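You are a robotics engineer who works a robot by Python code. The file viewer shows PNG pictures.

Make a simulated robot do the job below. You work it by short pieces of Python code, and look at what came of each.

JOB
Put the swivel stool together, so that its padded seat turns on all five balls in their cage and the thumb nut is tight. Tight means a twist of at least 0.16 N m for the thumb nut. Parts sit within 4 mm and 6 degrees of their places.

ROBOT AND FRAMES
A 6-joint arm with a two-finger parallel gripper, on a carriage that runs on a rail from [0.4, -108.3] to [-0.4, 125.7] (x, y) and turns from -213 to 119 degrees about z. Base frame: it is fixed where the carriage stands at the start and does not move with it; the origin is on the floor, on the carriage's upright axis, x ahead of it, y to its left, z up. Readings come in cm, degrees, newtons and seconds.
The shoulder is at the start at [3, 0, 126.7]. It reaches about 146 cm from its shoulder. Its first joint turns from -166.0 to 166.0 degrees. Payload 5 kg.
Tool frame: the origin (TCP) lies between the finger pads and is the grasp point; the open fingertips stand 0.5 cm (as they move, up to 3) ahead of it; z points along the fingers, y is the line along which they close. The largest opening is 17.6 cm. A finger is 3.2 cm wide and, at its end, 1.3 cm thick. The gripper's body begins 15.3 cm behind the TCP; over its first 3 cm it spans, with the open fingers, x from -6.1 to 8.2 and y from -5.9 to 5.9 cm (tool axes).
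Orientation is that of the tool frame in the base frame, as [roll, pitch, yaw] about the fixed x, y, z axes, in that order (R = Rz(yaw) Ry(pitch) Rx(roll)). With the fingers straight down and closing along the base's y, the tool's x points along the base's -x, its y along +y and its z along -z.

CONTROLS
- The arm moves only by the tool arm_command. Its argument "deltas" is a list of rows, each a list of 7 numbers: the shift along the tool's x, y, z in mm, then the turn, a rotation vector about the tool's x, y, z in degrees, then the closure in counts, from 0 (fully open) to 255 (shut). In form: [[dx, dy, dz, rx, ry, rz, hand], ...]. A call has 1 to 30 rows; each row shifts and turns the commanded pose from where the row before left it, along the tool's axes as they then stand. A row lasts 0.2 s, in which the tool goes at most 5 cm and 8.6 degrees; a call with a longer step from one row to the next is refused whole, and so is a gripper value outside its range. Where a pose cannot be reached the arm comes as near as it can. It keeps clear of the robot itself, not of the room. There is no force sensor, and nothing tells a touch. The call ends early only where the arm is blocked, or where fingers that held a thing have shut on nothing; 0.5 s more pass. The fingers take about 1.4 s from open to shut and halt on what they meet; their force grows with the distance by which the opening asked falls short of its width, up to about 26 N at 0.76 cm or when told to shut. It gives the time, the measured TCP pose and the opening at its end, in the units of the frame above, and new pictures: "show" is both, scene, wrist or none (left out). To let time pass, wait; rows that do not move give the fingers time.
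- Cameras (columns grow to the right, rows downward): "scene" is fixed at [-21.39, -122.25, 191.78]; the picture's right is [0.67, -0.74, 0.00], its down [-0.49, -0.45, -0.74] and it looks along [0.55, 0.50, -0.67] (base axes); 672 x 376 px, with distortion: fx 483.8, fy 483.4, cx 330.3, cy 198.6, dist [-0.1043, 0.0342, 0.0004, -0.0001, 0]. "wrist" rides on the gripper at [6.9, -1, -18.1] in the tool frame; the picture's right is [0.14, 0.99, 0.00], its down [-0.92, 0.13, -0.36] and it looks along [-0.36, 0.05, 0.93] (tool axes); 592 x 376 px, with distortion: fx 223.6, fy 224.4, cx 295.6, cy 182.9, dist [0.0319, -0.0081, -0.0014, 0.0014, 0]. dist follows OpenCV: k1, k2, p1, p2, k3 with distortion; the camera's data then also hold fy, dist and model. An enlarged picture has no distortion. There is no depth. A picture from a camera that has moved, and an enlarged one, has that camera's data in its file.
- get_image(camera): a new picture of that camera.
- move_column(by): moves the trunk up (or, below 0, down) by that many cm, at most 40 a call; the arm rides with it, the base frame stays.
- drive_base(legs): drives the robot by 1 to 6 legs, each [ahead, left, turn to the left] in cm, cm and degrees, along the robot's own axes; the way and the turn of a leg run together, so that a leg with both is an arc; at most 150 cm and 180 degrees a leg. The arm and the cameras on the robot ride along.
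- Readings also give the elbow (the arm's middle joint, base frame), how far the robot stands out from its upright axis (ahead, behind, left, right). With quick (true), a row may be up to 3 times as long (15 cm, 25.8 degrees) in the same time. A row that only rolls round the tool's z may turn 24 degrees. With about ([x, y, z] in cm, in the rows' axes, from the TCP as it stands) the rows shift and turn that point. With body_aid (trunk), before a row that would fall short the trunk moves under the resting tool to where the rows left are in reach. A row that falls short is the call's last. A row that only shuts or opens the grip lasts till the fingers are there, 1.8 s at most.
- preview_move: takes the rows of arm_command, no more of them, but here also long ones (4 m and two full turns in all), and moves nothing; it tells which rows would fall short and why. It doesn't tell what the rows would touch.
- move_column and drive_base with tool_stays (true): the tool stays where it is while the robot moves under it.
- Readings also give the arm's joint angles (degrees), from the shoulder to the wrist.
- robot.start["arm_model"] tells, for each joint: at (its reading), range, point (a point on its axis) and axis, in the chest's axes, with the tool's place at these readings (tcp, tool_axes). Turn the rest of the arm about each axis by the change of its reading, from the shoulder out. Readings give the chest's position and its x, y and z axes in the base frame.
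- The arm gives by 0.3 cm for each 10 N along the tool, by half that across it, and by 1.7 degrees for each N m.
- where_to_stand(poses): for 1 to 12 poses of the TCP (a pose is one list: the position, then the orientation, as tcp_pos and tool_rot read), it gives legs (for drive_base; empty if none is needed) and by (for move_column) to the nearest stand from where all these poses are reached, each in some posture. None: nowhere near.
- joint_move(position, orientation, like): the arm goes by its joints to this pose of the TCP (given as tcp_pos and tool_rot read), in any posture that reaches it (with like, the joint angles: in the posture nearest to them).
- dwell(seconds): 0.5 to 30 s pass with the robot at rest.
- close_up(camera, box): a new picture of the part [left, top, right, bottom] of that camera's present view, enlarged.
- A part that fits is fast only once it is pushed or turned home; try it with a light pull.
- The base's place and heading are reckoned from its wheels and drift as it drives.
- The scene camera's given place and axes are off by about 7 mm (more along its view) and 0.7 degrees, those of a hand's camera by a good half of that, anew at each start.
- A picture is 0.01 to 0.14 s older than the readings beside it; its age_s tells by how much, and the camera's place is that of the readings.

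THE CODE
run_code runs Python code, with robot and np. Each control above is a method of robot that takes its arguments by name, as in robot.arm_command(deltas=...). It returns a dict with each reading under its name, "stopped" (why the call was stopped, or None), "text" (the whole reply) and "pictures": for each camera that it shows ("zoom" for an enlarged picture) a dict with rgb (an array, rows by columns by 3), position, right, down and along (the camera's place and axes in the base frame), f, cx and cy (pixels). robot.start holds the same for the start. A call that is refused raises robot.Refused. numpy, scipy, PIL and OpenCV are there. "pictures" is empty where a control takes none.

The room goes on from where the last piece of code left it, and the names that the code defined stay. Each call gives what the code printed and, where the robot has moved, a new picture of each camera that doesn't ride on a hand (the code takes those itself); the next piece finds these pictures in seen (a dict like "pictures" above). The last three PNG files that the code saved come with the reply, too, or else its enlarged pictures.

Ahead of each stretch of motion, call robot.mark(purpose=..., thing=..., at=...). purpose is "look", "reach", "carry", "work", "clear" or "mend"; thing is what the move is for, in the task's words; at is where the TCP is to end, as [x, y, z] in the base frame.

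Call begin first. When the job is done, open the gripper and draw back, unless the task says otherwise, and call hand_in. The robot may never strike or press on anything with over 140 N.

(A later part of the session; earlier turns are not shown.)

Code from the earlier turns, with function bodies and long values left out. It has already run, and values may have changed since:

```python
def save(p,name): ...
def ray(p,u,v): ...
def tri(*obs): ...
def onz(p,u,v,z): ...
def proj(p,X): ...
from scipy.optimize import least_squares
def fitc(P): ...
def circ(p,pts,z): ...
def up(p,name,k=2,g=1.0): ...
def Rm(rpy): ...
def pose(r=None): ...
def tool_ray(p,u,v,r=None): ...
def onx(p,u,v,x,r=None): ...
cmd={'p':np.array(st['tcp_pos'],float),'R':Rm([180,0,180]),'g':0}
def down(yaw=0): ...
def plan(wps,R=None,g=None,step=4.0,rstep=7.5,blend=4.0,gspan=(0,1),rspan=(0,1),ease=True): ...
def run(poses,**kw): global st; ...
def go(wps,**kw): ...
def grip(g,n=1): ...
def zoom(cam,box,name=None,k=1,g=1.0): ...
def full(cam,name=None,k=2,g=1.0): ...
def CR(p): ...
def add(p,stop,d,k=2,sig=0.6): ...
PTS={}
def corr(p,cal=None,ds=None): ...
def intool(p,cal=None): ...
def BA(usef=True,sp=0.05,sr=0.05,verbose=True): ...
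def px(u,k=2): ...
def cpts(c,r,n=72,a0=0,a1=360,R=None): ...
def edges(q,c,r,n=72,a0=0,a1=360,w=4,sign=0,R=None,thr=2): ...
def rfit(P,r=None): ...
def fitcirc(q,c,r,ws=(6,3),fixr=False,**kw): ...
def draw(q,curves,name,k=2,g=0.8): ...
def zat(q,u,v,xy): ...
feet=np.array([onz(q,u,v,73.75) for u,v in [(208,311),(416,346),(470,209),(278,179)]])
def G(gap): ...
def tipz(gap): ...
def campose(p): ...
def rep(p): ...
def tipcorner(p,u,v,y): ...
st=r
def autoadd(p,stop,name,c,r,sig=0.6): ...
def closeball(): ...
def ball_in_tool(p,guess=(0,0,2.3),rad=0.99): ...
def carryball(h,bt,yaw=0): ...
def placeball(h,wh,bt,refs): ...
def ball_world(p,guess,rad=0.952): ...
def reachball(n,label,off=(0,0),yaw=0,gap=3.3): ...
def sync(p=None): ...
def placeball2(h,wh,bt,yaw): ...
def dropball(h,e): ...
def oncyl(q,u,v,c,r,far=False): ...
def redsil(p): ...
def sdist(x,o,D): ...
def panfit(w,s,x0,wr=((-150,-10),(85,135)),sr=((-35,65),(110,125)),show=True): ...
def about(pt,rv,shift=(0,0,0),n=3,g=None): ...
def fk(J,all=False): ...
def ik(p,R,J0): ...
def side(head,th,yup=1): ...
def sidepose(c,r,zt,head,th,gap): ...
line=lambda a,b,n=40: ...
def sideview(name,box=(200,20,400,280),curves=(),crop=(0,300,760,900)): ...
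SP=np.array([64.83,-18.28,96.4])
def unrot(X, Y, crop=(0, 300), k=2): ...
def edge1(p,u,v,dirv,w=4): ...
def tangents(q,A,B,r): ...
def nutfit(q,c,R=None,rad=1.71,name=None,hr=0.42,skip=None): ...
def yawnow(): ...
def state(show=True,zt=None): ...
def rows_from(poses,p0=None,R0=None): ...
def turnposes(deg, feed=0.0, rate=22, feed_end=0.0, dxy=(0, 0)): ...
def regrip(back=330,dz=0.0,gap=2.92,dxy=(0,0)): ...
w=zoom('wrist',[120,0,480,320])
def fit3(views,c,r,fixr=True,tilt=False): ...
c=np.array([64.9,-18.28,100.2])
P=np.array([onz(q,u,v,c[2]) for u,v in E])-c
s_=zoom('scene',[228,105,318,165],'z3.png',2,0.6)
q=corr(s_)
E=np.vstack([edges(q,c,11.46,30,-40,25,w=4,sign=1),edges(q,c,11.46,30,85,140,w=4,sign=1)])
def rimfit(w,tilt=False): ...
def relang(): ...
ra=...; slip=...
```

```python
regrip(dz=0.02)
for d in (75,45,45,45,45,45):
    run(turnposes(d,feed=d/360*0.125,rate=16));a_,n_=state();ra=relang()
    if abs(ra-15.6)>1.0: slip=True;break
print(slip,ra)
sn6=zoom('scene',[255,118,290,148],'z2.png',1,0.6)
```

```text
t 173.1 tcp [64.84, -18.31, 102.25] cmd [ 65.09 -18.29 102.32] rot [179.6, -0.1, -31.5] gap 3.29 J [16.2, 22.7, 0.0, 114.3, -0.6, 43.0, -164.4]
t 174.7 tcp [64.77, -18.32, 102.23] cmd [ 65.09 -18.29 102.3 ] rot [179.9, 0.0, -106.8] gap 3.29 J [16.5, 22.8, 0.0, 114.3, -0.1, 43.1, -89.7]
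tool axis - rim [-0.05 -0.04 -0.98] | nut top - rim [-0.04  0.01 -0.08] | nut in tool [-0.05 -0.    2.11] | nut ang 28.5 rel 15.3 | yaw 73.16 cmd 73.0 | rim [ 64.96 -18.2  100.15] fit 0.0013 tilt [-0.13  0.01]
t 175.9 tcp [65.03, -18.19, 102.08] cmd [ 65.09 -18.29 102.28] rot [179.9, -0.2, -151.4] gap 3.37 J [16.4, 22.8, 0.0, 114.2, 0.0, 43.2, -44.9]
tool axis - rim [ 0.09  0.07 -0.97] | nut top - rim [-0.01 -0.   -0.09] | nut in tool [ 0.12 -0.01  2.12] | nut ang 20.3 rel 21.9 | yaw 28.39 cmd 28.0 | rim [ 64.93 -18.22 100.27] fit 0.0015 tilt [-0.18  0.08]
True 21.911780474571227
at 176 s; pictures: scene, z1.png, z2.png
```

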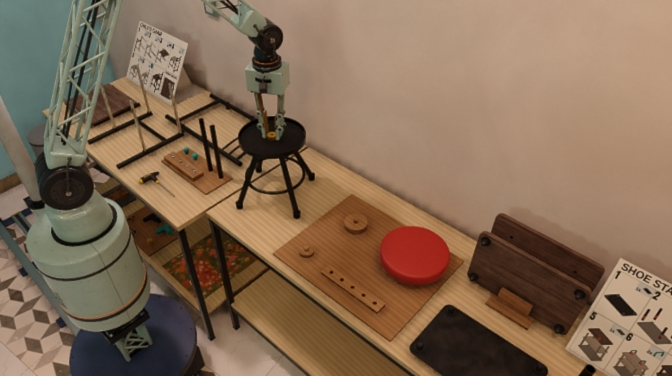

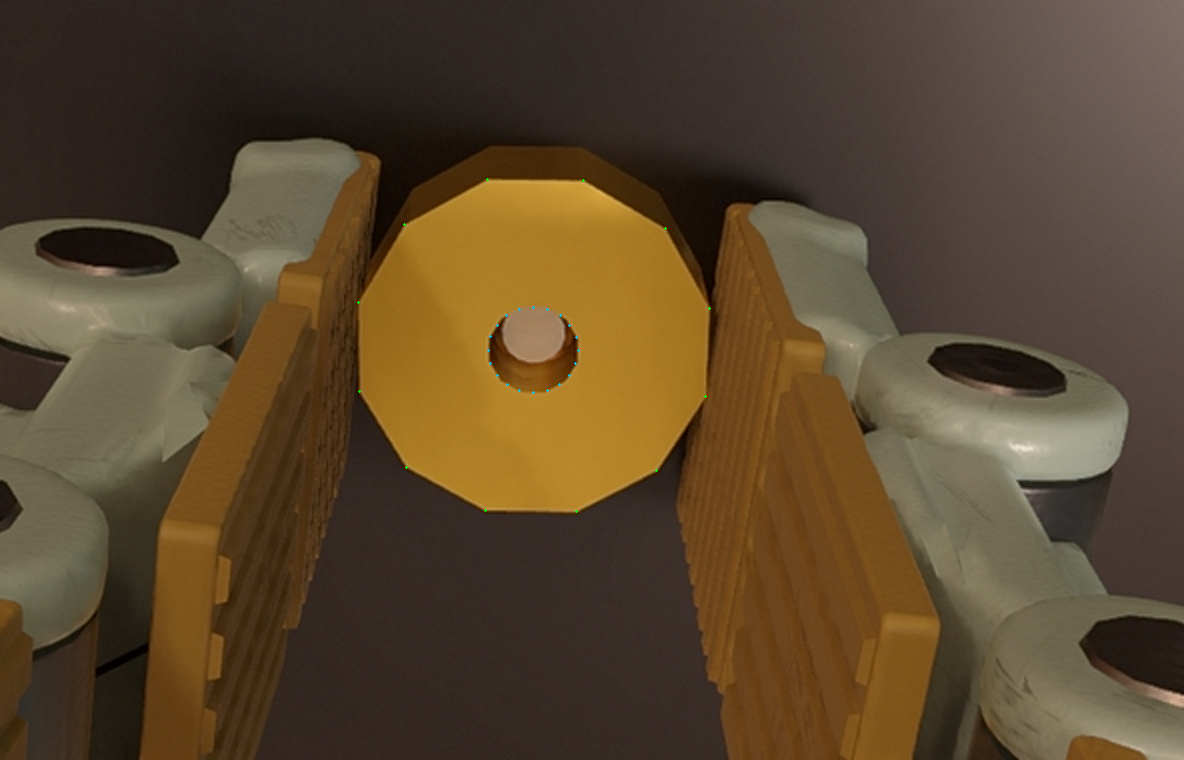

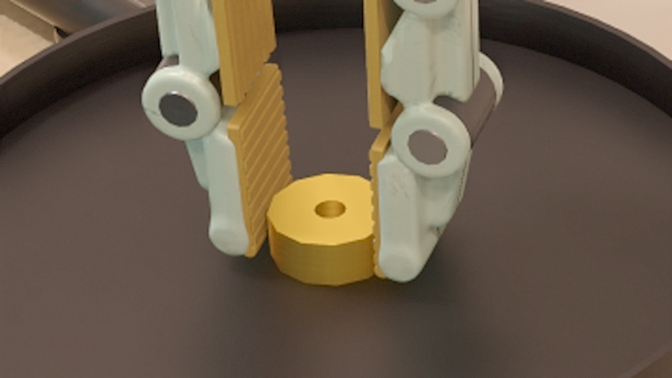

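```python
grip(G(2.62));run(turnposes(16));a_,n_=state()
sn7=zoom('scene',[225,115,325,225],'z2.png',1,0.7)
q=corr(sn7);draw(q,[feet],'z2.png',k=1)
```

```text
t 176.9 tcp [65.02, -18.2, 102.08] cmd [ 65.09 -18.29 102.28] rot [179.9, -0.1, -151.4] gap 3.37 J [16.4, 22.8, 0.0, 114.2, 0.0, 43.1, -44.9]
t 177.7 tcp [65.06, -18.23, 102.09] cmd [ 65.09 -18.29 102.28] rot [-180.0, -0.2, -167.3] gap 3.42 J [16.4, 22.8, 0.0, 114.2, 0.1, 43.2, -29.2]
tool axis - rim [ 0.14  0.03 -0.96] | nut top - rim [-0.01 -0.01 -0.09] | nut in tool [ 0.15 -0.01  2.13] | nut ang 8.6 rel 25.9 | yaw 12.67 cmd 12.0 | rim [ 64.96 -18.19 100.2 ] fit 0.0014 tilt [-0.07  0.11]
at 178 s; pictures: scene, z1.png, z2.png
```

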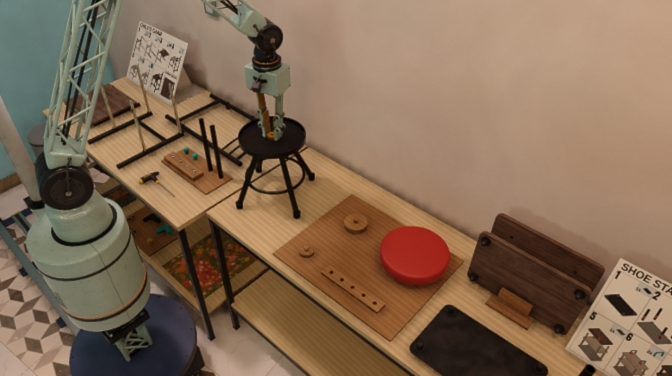

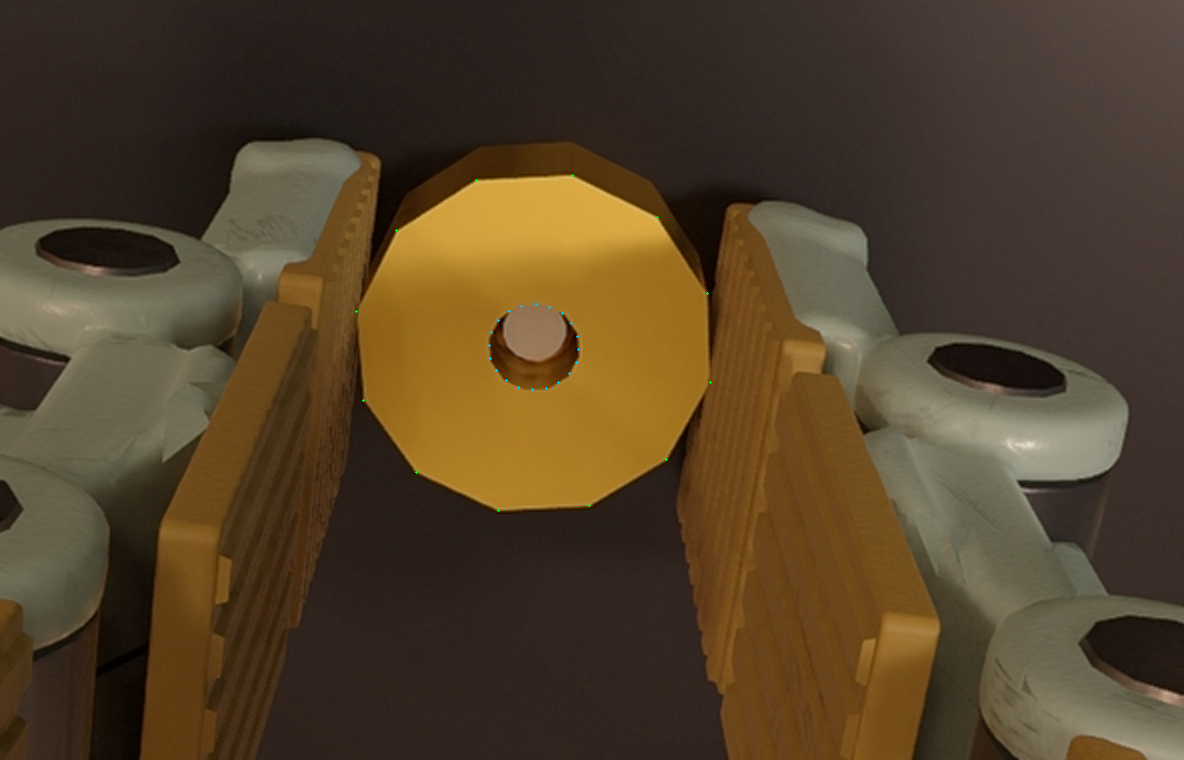

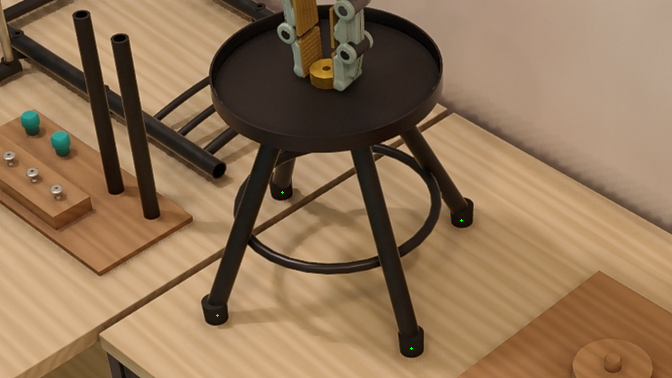

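```python
robot.mark(purpose='clear',thing='thumb nut',at=[64.9,-18.3,108])
grip(G(5.6));a_,n_=state(show=False)
cmd['p']=cmd['p']+[-0.1,0.05,-0.12]
CC=np.array([70.9,-75.52,76.95])
Tg,Rg=sidepose(CC,7.8,76.3,20,13.5,5.6);Tp,_=sidepose(CC,13.5,77.0,20,13.5,5.6);p=cmd['p']
ps=plan([[p[0],p[1],109],[60,-45,106],[Tp[0],Tp[1],93],Tp],R=Rg,rspan=(0.2,0.88),blend=7)
J=st['joint angles']
for i,(p_,R_,g_) in enumerate(ps):
    J,e=ik(p_,R_,J)
    if i%5==0: print(p_,J,round(e,2))
pv=robot.preview_move(deltas=rows_from(ps[:30]))['text'];print(len(ps),pv);assert 'every row' in pv
robot.mark(purpose='reach',thing='seat pad',at=[float(x) for x in Tg])
run(ps)
wk1=sideview('z1.png',box=(200,40,400,260),curves=[cpts(CC,11,150),cpts(CC+[0,0,3.7],10.2,150),cpts([*CC[:2],74.57],5,60)],crop=(0,300,760,900))
sk1=zoom('scene',[330,215,470,340],'z2.png',2,0.7)
sk0=zoom('scene',[228,105,318,165],'z3.png',1,0.6)
```

```text
t 179.2 tcp [65.0, -18.16, 102.06] cmd [ 65.09 -18.29 102.28] rot [179.9, -0.1, -167.8] gap 5.61 J [16.4, 22.8, 0.0, 114.3, 0.1, 43.1, -28.6]
tool axis - rim [ 0.09  0.09 -0.99] | nut top - rim [ 0.01 -0.02 -0.09] | nut in tool [ 0.1  -0.09  2.11] | nut ang 8.8 rel 26.6 | yaw 12.24 cmd 12.0 | rim [ 64.81 -18.27 100.21] fit 0.0017 tilt [-0.16  0.19]
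[ 64.99 -18.24 103.64] [ 16.37  21.91   0.   113.59   0.    44.5  -28.38] 0.0
[ 62.37 -32.3  107.42] [ 30.66  21.99   0.   107.84   5.65  50.31 -42.67] 0.0
[ 59.45 -50.2  104.1 ] [ 54.67  33.15   0.    98.96  35.95  60.66 -61.06] 0.0
[ 57.57 -67.5   97.85] [ 69.35  50.48   0.    85.64  57.91  75.23 -59.71] 0.0
[ 56.13 -80.87  87.25] [ 76.12  67.88   0.    73.62  76.81  83.22 -51.44] 0.0
24 every row is in reach
t 184.4 tcp [56.4, -80.86, 80.5] cmd [ 56.13 -80.9   80.41] rot [103.4, 0.3, 110.3] gap 5.61 J [76.0, 72.9, 0.0, 70.7, 77.0, 82.8, -53.8]
cam-derived tcp [ 56.43 -80.88  80.7 ] rot err [-0.17 -0.1   0.28] | reading [ 56.4  -80.86  80.5 ] [-0.25 -0.2   0.3 ]
at 184 s; pictures: scene, z1.png, z2.png, z3.png
```

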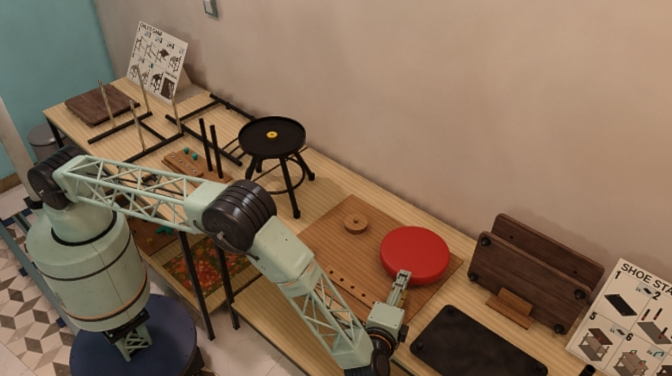

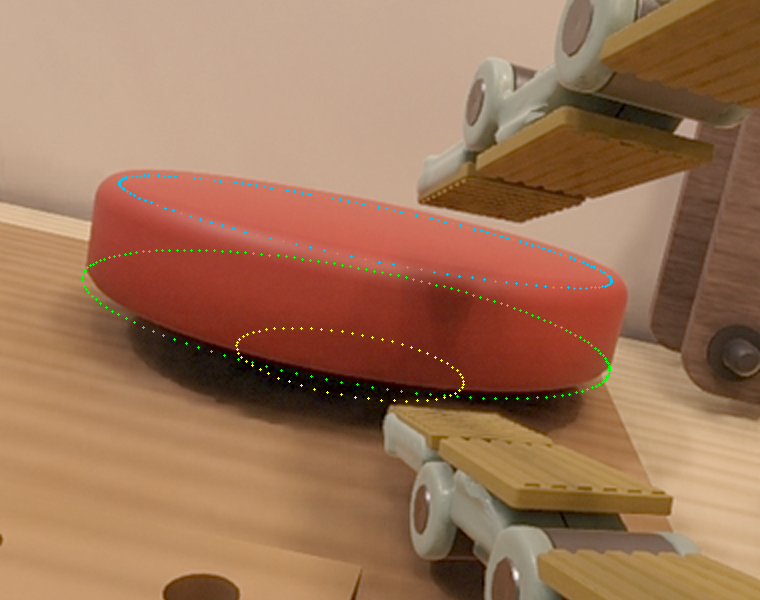

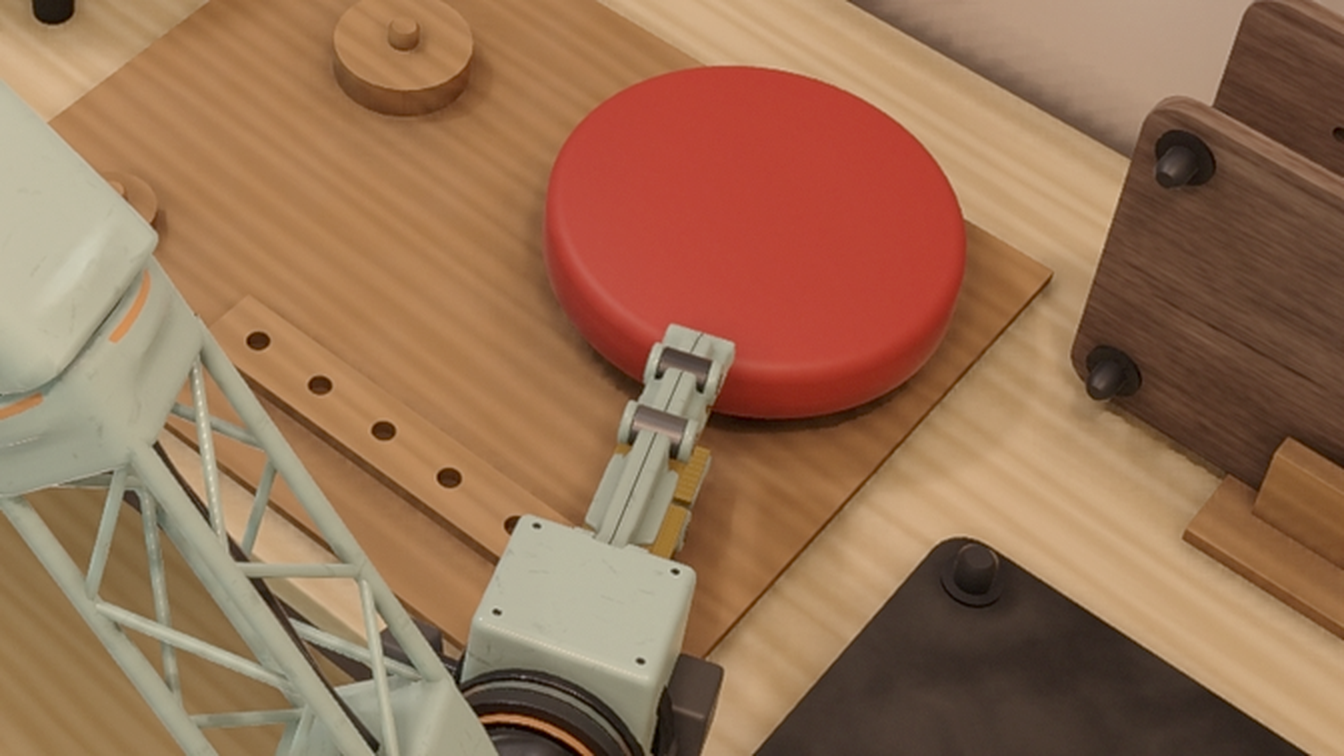

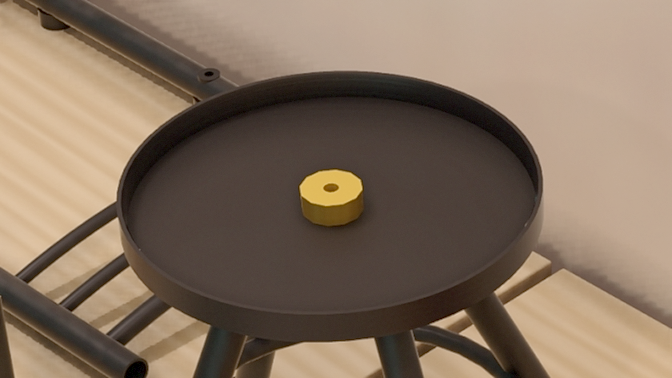

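```python
w=zoom('wrist',[140,80,260,190]);q=corr(w)
c_=zat(corr(wk1),*unrot(359,566),PTS['sC']);print('strip corner',c_,PTS['sC'])
dz=c_[2]-PTS['sC'][2];t,_=campose(wk1);print('dz',dz);assert -0.1<dz<0.5
cmd['p']=np.array([56.38,-80.87,t[2]-dz])   # bookkeeping in the board's own heights
Ta,_=sidepose(CC,11.8,76.17,20,13.5,5.6);Tg,_=sidepose(CC,7.75,76.15,20,13.5,5.6)
go([Ta,Tg],step=1.2,blend=0.6)
wk2=sideview('z1.png',box=(200,40,400,260),curves=[cpts(CC,11,150),cpts(CC+[0,0,3.7],10.2,150)],crop=(0,300,760,900))
sk2=zoom('scene',[360,215,470,310],'z2.png',1,0.7)
```

```text
strip corner [ 51.61 -79.24  75.96] [ 51.62 -79.29  75.62]
dz 0.3388136944152791
t 186.2 tcp [61.51, -79.01, 79.58] cmd [ 61.53 -78.93  79.56] rot [103.9, 0.2, 110.1] gap 5.61 J [72.7, 73.0, 0.0, 71.5, 79.6, 80.4, -54.2]
cam-derived tcp [ 61.43 -78.99  79.91] rot err [-0.4   0.18  0.23] | reading [ 61.51 -79.01  79.58] [-0.33  0.31  0.1 ]
at 186 s; pictures: scene, z1.png, z2.png
```

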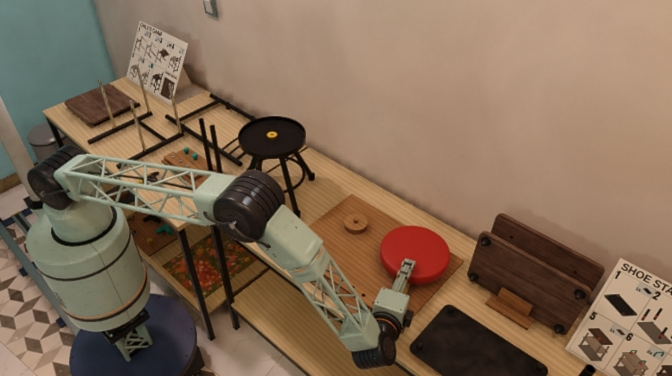

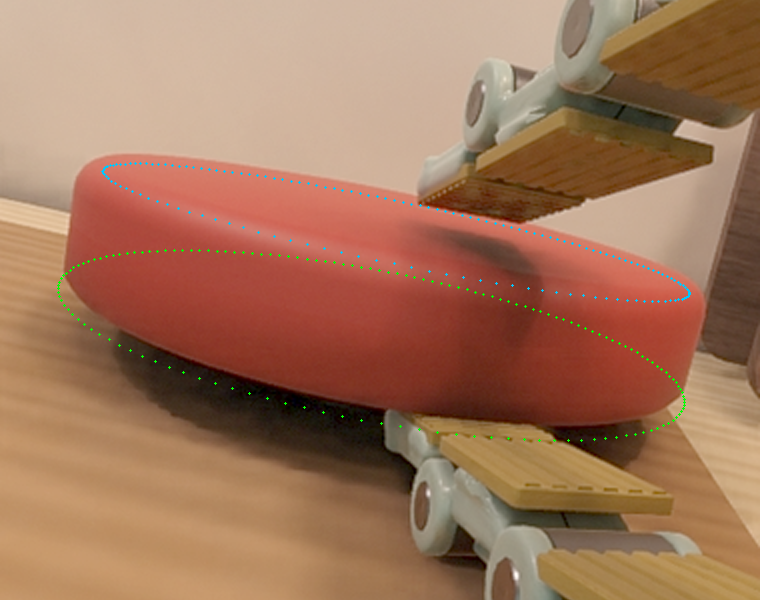

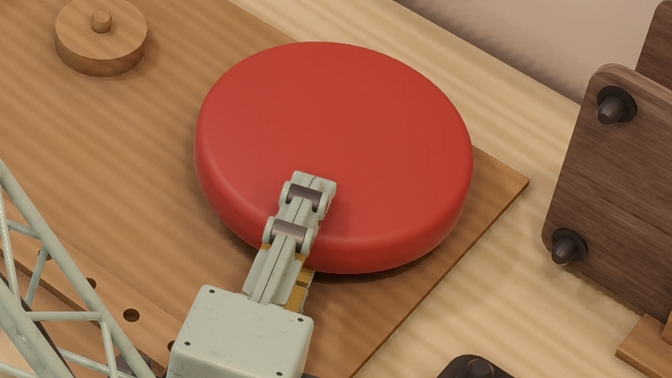

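```python
ps=[]
for u in np.linspace(0.2,1,5):
    th=13.5+(4.6-13.5)*u;ze=76.9+(78.15-76.9)*u;gap=5.6+(4.4-5.6)*u
    T_,R_=sidepose(CC,7.75,ze-3.2*np.sin(np.radians(th)),20,th,gap);ps.append((T_,R_,G(gap)))
ps.append((T_,R_,G(4.4)));ps.append((T_,R_,G(2.2)))
run(ps)
wk3=sideview('z1.png',box=(200,40,400,260))
if 3.0<st['finger_gap']<4.4:
    robot.mark(purpose='carry',thing='seat pad',at=[52.1,-25.3,102.2])
    h=np.radians(20);run(about(CC,-3*np.array([-np.sin(h),np.cos(h),0]),shift=[0,0,2.2],n=4))
    wk4=sideview('z2.png',box=(200,40,400,260))
    sk4=zoom('scene',[360,215,470,310],'z3.png',1,0.7)
```

```text
t 188.3 tcp [61.07, -79.17, 80.39] cmd [ 61.02 -79.12  80.32] rot [94.7, -0.1, 110.3] gap 4.01 J [73.5, 76.6, 0.0, 68.9, 84.3, 88.2, -55.5]
cam-derived tcp [ 61.   -79.09  80.49] rot err [0.09 0.08 0.33] | reading [ 61.07 -79.17  80.39] [0.06 0.13 0.3 ]
t 189.6 tcp [60.98, -79.3, 82.12] cmd [ 60.86 -79.17  81.97] rot [92.0, 0.1, 110.2] gap 4.05 J [73.6, 76.5, 0.0, 69.0, 85.8, 90.6, -55.8]
cam-derived tcp [ 60.94 -79.24  82.1 ] rot err [-0.23  0.2   0.19] | reading [ 60.98 -79.3   82.12] [-0.23  0.34  0.2 ]
at 190 s; pictures: scene, z1.png, z2.png, z3.png
```

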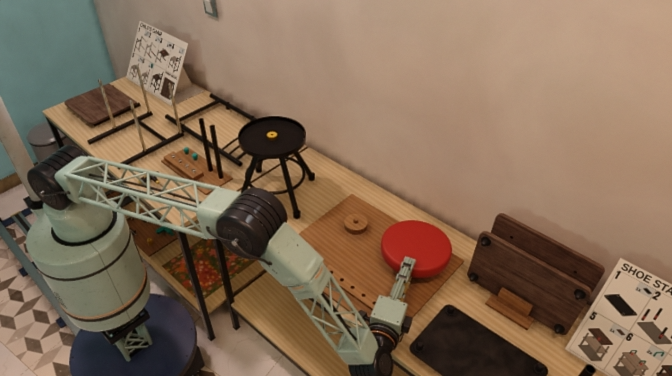

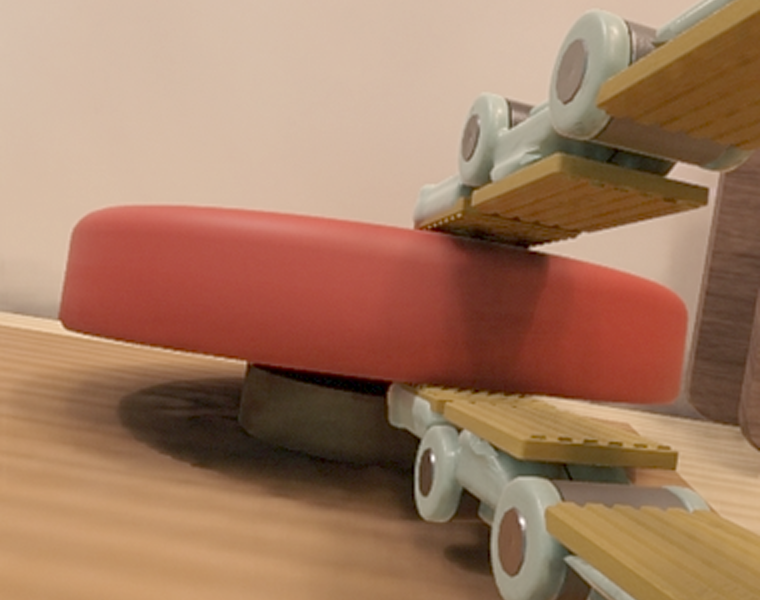

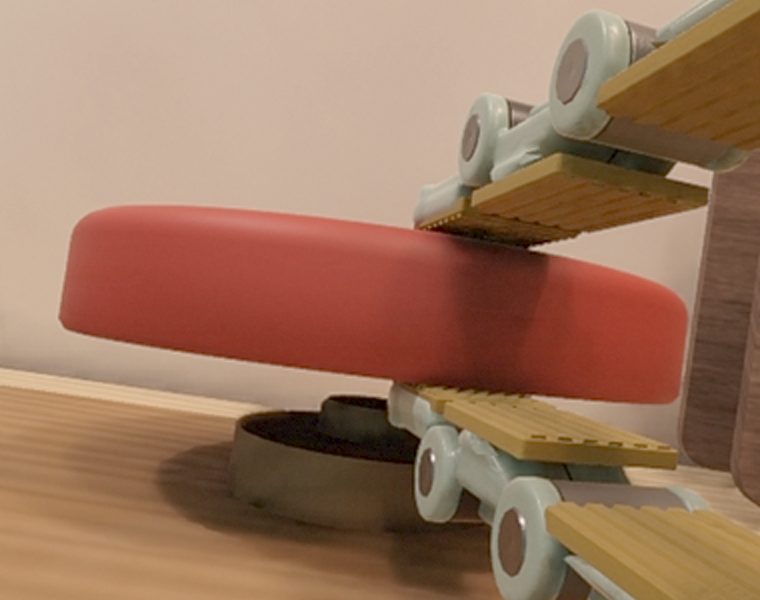

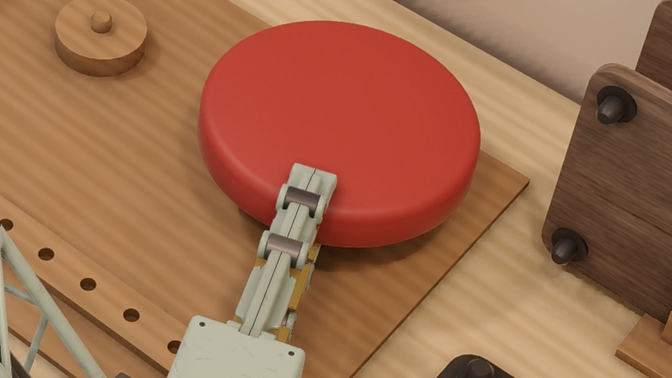

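```python
q=corr(wk4);c2,_,_=tangents(q,unrot(64,285),unrot(685,360),11.0);t,R=campose(wk4);CT=R.T@(np.r_[c2,t[2]-2.4]-t);print('cushion in tool',CT)
Tf,Rf=sidepose(SP,11.9,102.4,30,0,4.03);p=cmd['p']
ps=plan([[p[0],p[1],88],[55,-50,106],[Tf[0],Tf[1],106],Tf],R=Rf,rspan=(0.02,0.7),blend=6,step=3.3)
pv=robot.preview_move(deltas=rows_from(ps[:30]))['text'];print(len(ps),pv);assert 'every row' in pv
run(ps)
RC=np.array([64.85,-18.27,100.18])
wk5=sideview('z1.png',box=(200,40,400,260),curves=[cpts(RC+[0,0,.3],11.46,150)])
sk5=zoom('scene',[222,100,322,170],'z3.png',2,0.6)
```

```text
cushion in tool [-0.06 -2.04 11.01]
22 every row is in reach
t 194.5 tcp [51.82, -25.59, 104.62] cmd [ 51.97 -25.7  104.42] rot [90.2, 0.0, 120.1] gap 4.05 J [64.8, 44.6, 0.0, 143.3, 85.2, 89.2, -98.0]
cam-derived tcp [ 51.71 -25.59 104.61] rot err [-0.18  0.12  0.11] | reading [ 51.82 -25.59 104.62] [-0.1   0.17  0.1 ]
at 194 s; pictures: scene, z1.png, z3.png
```

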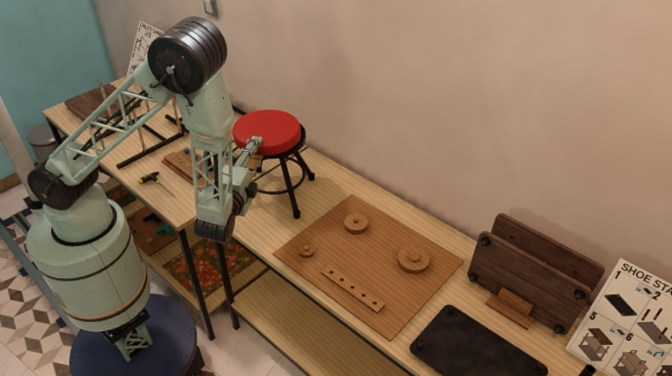

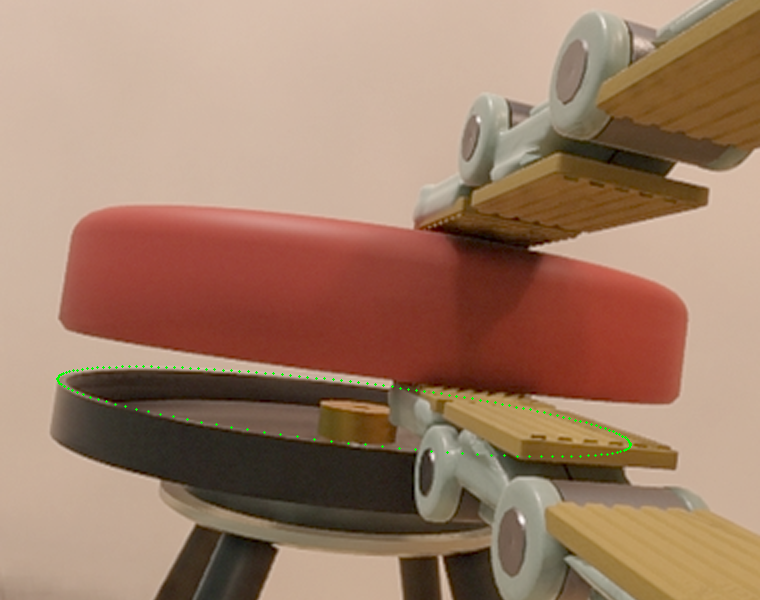

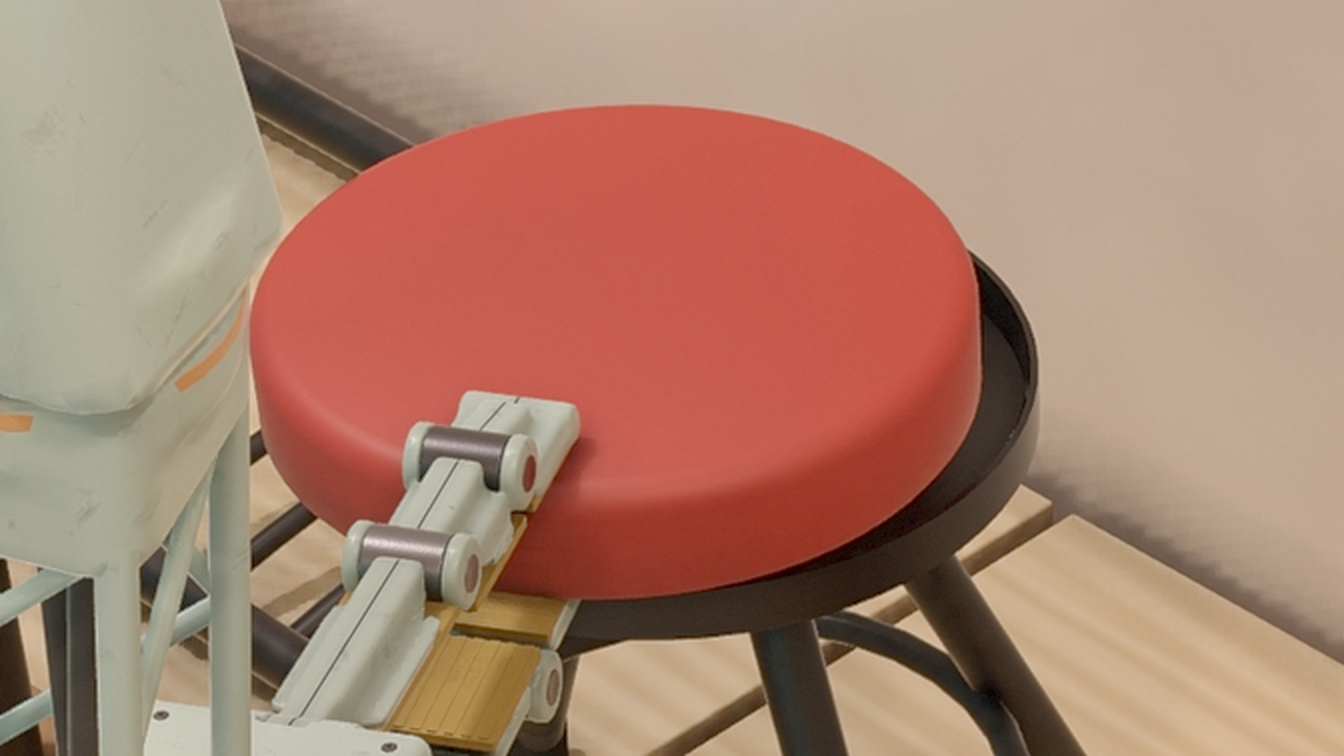

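```python
fw=np.array([np.cos(np.radians(30)),np.sin(np.radians(30)),0]);lf=np.array([-fw[1],fw[0],0])
T1=cmd['p']+0.12*fw-0.17*lf
go([T1+[0,0,-0.6],T1+[0,0,-2.1]],step=0.8,blend=0.3)
wk6=sideview('z1.png',box=(200,40,400,260),curves=[cpts(RC+[0,0,.3],11.46,60)])
robot.mark(purpose='clear',thing='seat pad',at=[float(x) for x in cmd['p']-4*fw])
run([(cmd['p'],cmd['R'],G(x)) for x in (4.4,5.8)])
wk7=sideview('z2.png',box=(200,40,400,260))
sk7=zoom('scene',[222,100,322,170],'z3.png',1,0.6)
```

```text
t 195.9 tcp [51.97, -25.68, 102.33] cmd [ 52.16 -25.79 102.32] rot [89.9, 0.2, 120.0] gap 4.05 J [64.6, 47.4, 0.0, 142.7, 85.3, 89.3, -100.1]
cam-derived tcp [ 52.06 -25.79 102.28] rot err [ 0.06 -0.13  0.13] | reading [ 51.97 -25.68 102.33] [-0.12 -0.19  0.  ]
t 197.1 tcp [51.98, -25.67, 102.33] cmd [ 52.16 -25.79 102.32] rot [89.9, 0.1, 120.2] gap 5.77 J [64.5, 47.4, 0.0, 142.7, 85.4, 89.2, -100.1]
cam-derived tcp [ 52.05 -25.8  102.28] rot err [ 0.04 -0.1   0.13] | reading [ 51.98 -25.67 102.33] [-0.04 -0.14  0.2 ]
at 197 s; pictures: scene, z1.png, z2.png, z3.png
```

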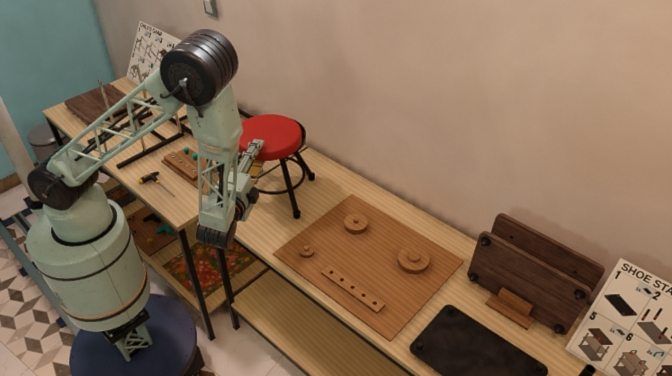

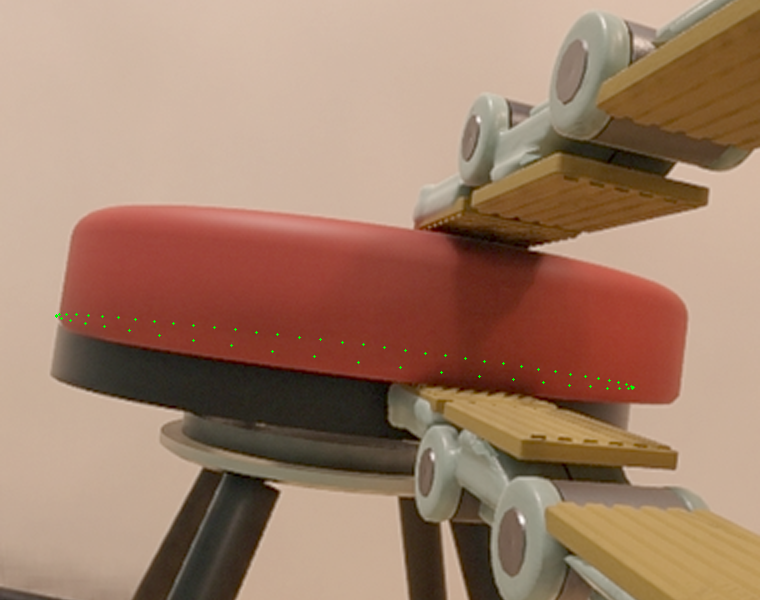

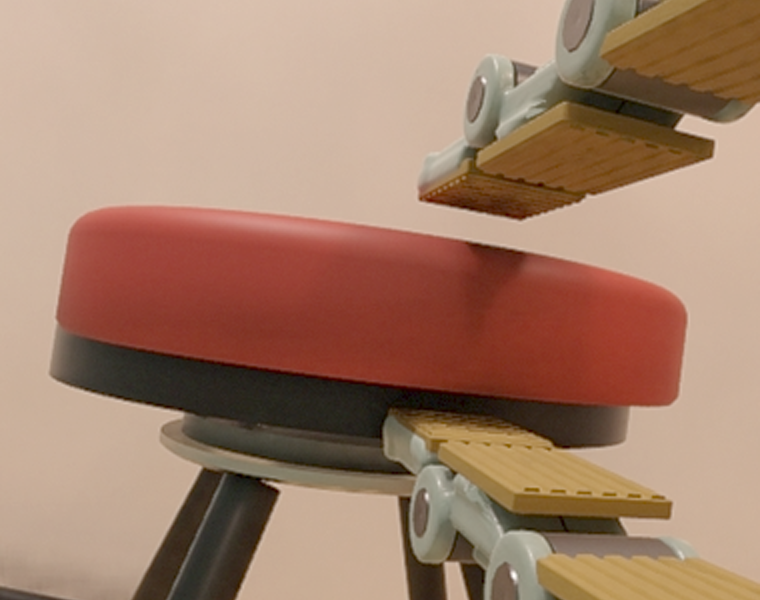

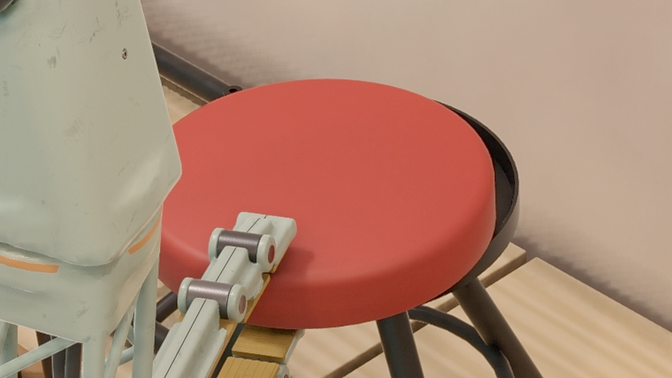

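```python
ps=plan([cmd['p']-3.8*fw+[0,0,0.1]],step=2.0);ps+=[(ps[-1][0],ps[-1][1],cmd['g']),(ps[-1][0],ps[-1][1],G(0.3))]
run(ps)
wk8=sideview('z1.png',box=(200,40,400,260),curves=[cpts(RC+[0,0,.2],11.46,60)])
sk8=zoom('scene',[222,100,322,170]);q=corr(sk8)
def cushfit(p,x0,z=None):
    q=corr(p);E=redsil(p);o=np.array(q['position']);D=np.array([ray(q,u,v)[1] for u,v in E]);x=np.array(x0,float)
    f=lambda y,D:sdist([y[0],y[1],11.0,z,z+4.0,1.0,0.4],o,D)
    for th,fs in ((1.0,0.2),(0.3,0.05)):
        Dk=D[abs(f(x,D))<th];S=least_squares(lambda y:f(y,Dk),x,loss='cauchy',f_scale=fs,diff_step=1e-4);x=S.x
    return x,round(float(np.median(abs(S.fun))),3),len(Dk)
c2,e,n=cushfit(sk8,(RC-3.8*fw)[:2],100.16);d=np.r_[c2,0]-RC;print(c2,e,n,'fw',d@fw,'left',d@lf)
draw(q,[cpts([*c2,100.5],11,100),cpts([*c2,104.16],10,100),cpts(RC,11.46,100)],'z3.png',k=2,g=0.6)
t=(campose(wk8)[0]+pose()[0])/2;print('tcp fw',(t-RC)@fw,'left',(t-RC)@lf)
```

```text
t 199.2 tcp [48.65, -27.63, 102.42] cmd [ 48.87 -27.69 102.42] rot [89.9, 0.1, 120.1] gap 0.0 J [69.2, 47.2, 0.0, 142.1, 80.8, 88.6, -99.3]
cam-derived tcp [ 48.66 -27.72 102.49] rot err [ 0.17 -0.13  0.04] | reading [ 48.65 -27.63 102.42] [-0.04 -0.14  0.1 ]
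[ 61.21 -20.32] 0.088 167 fw -4.172202259904577 left 0.04676716861550864
tcp fw -18.725874195496274 left -0.04752933020948075
at 199 s; pictures: scene, z1.png, z3.png
```

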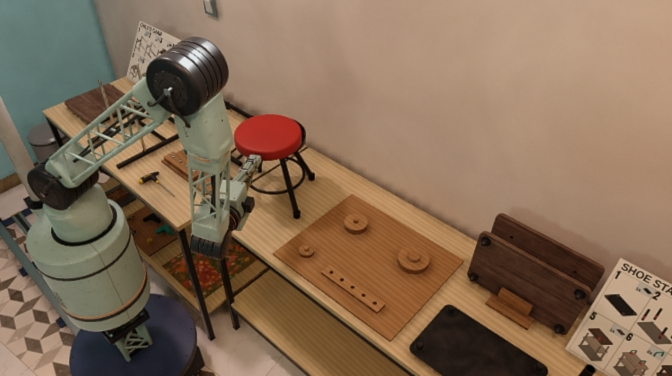

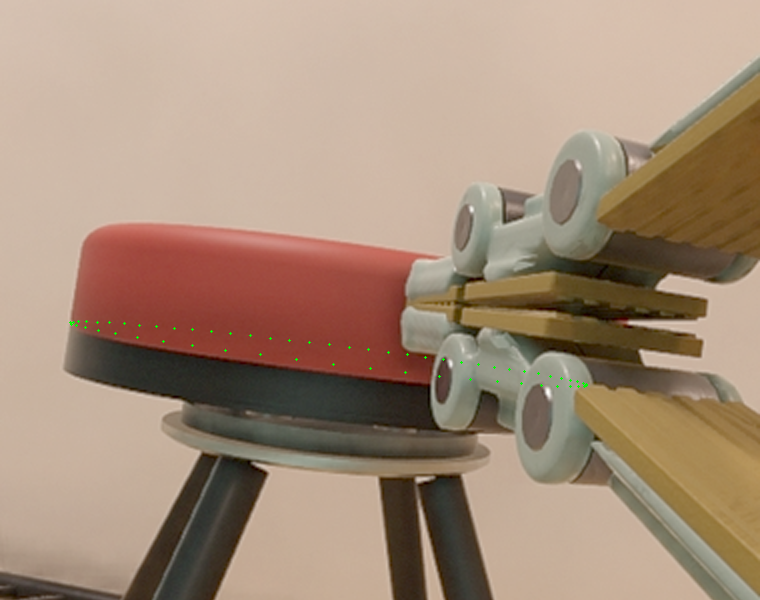

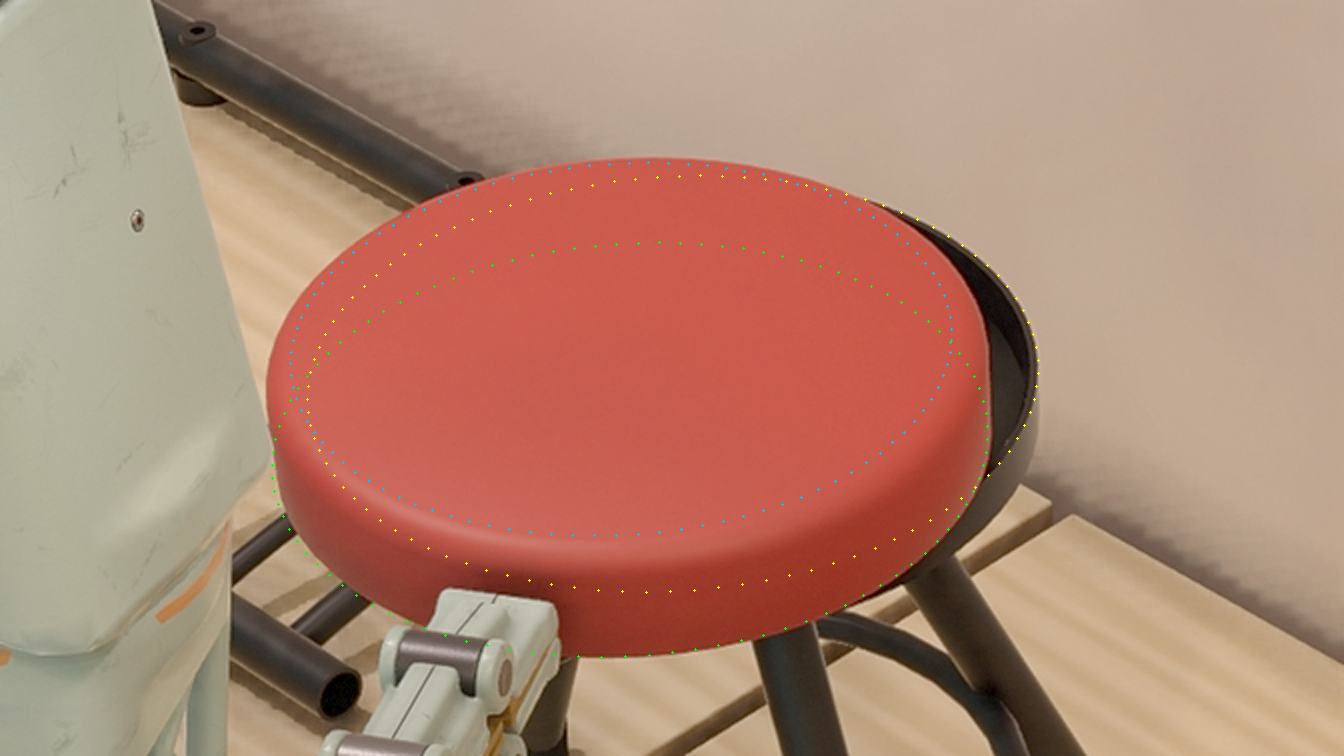

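```python
robot.mark(purpose='work',thing='seat pad into the pan',at=[float(x) for x in cmd['p']+5.1*fw])
go([cmd['p']+4.55*fw+0.05*lf],step=0.6)
wk9=sideview('z1.png',box=(200,40,400,260))
sk9=zoom('scene',[222,100,322,170]);draw(corr(sk9),[cpts(RC,11.46,100)],'z3.png',k=2,g=0.6)
t=(campose(wk9)[0]+pose()[0])/2;print('tcp fw',(t-RC)@fw,'left',(t-RC)@lf)
```

```text
t 201.6 tcp [52.75, -25.28, 102.52] cmd [ 52.79 -25.37 102.42] rot [89.9, 0.0, 120.2] gap 0.0 J [63.6, 47.3, 0.0, 142.8, 86.2, 89.4, -100.1]
cam-derived tcp [ 52.69 -25.43 102.51] rot err [ 0.06 -0.12  0.15] | reading [ 52.75 -25.28 102.52] [ 0.05 -0.09  0.2 ]
tcp fw -14.048530134555458 left -0.07043773164198851
at 202 s; pictures: scene, z1.png, z3.png
```

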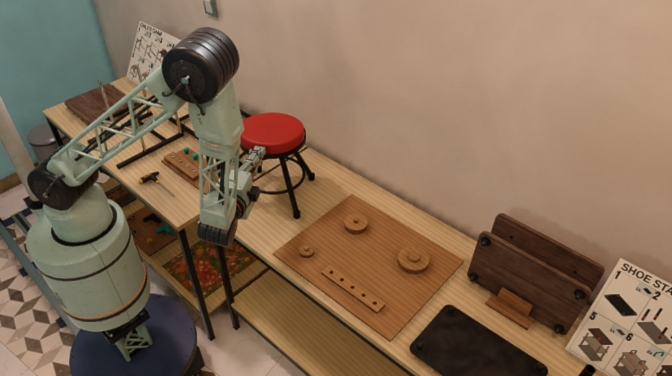

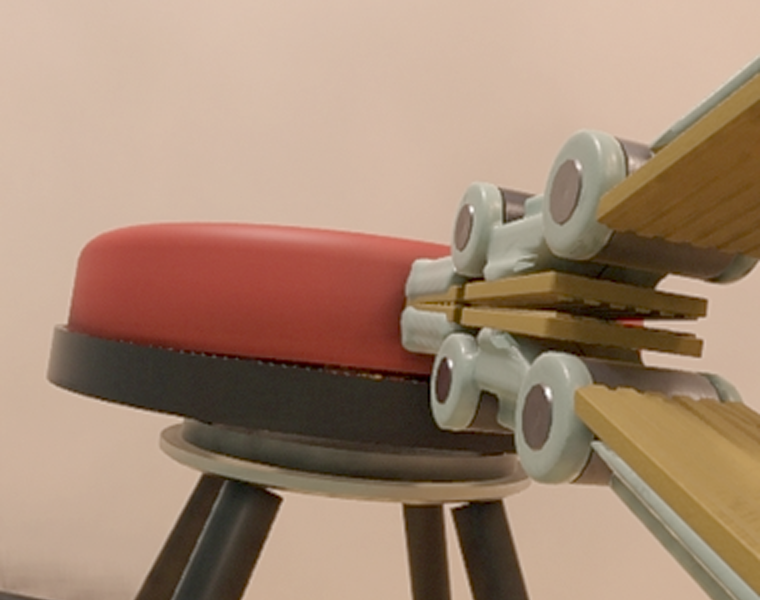

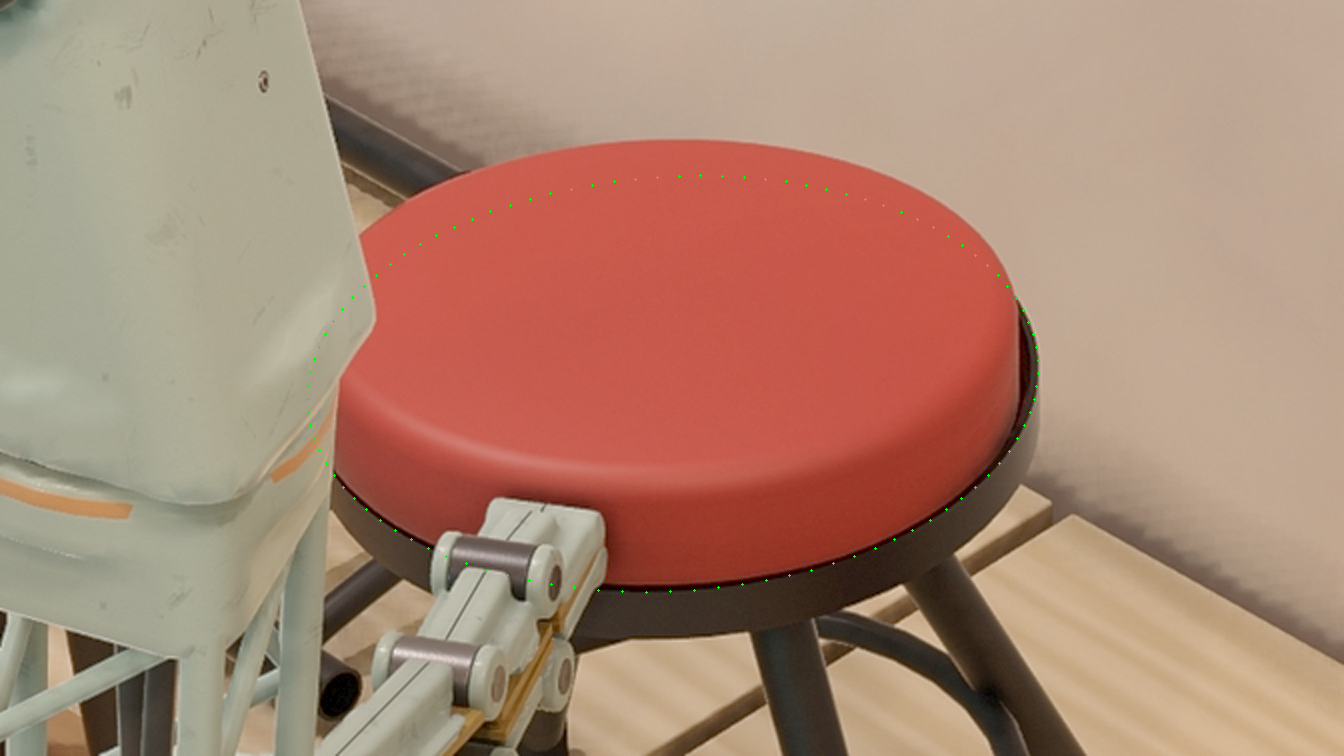

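```python
go([cmd['p']+0.45*fw+[0,0,-0.25]],step=0.25)
wk10=sideview('z1.png',box=(200,40,400,260))
sk10=zoom('scene',[222,100,322,170]);draw(corr(sk10),[cpts(RC,11.46,100)],'z3.png',k=2,g=0.6)
t=(campose(wk10)[0]+pose()[0])/2;print('tcp fw',(t-RC)@fw,'left',(t-RC)@lf)
```

```text
t 202.7 tcp [52.98, -25.24, 102.15] cmd [ 53.17 -25.15 102.17] rot [89.9, 0.0, 120.1] gap 0.0 J [63.2, 47.6, 0.0, 142.7, 86.7, 89.5, -100.3]
cam-derived tcp [ 52.9  -25.28 102.41] rot err [ 0.05 -0.18  0.19] | reading [ 52.98 -25.24 102.15] [ 0.05 -0.09  0.1 ]
tcp fw -13.806437812965202 left -0.09752600918956805
at 203 s; pictures: scene, z1.png, z3.png
```

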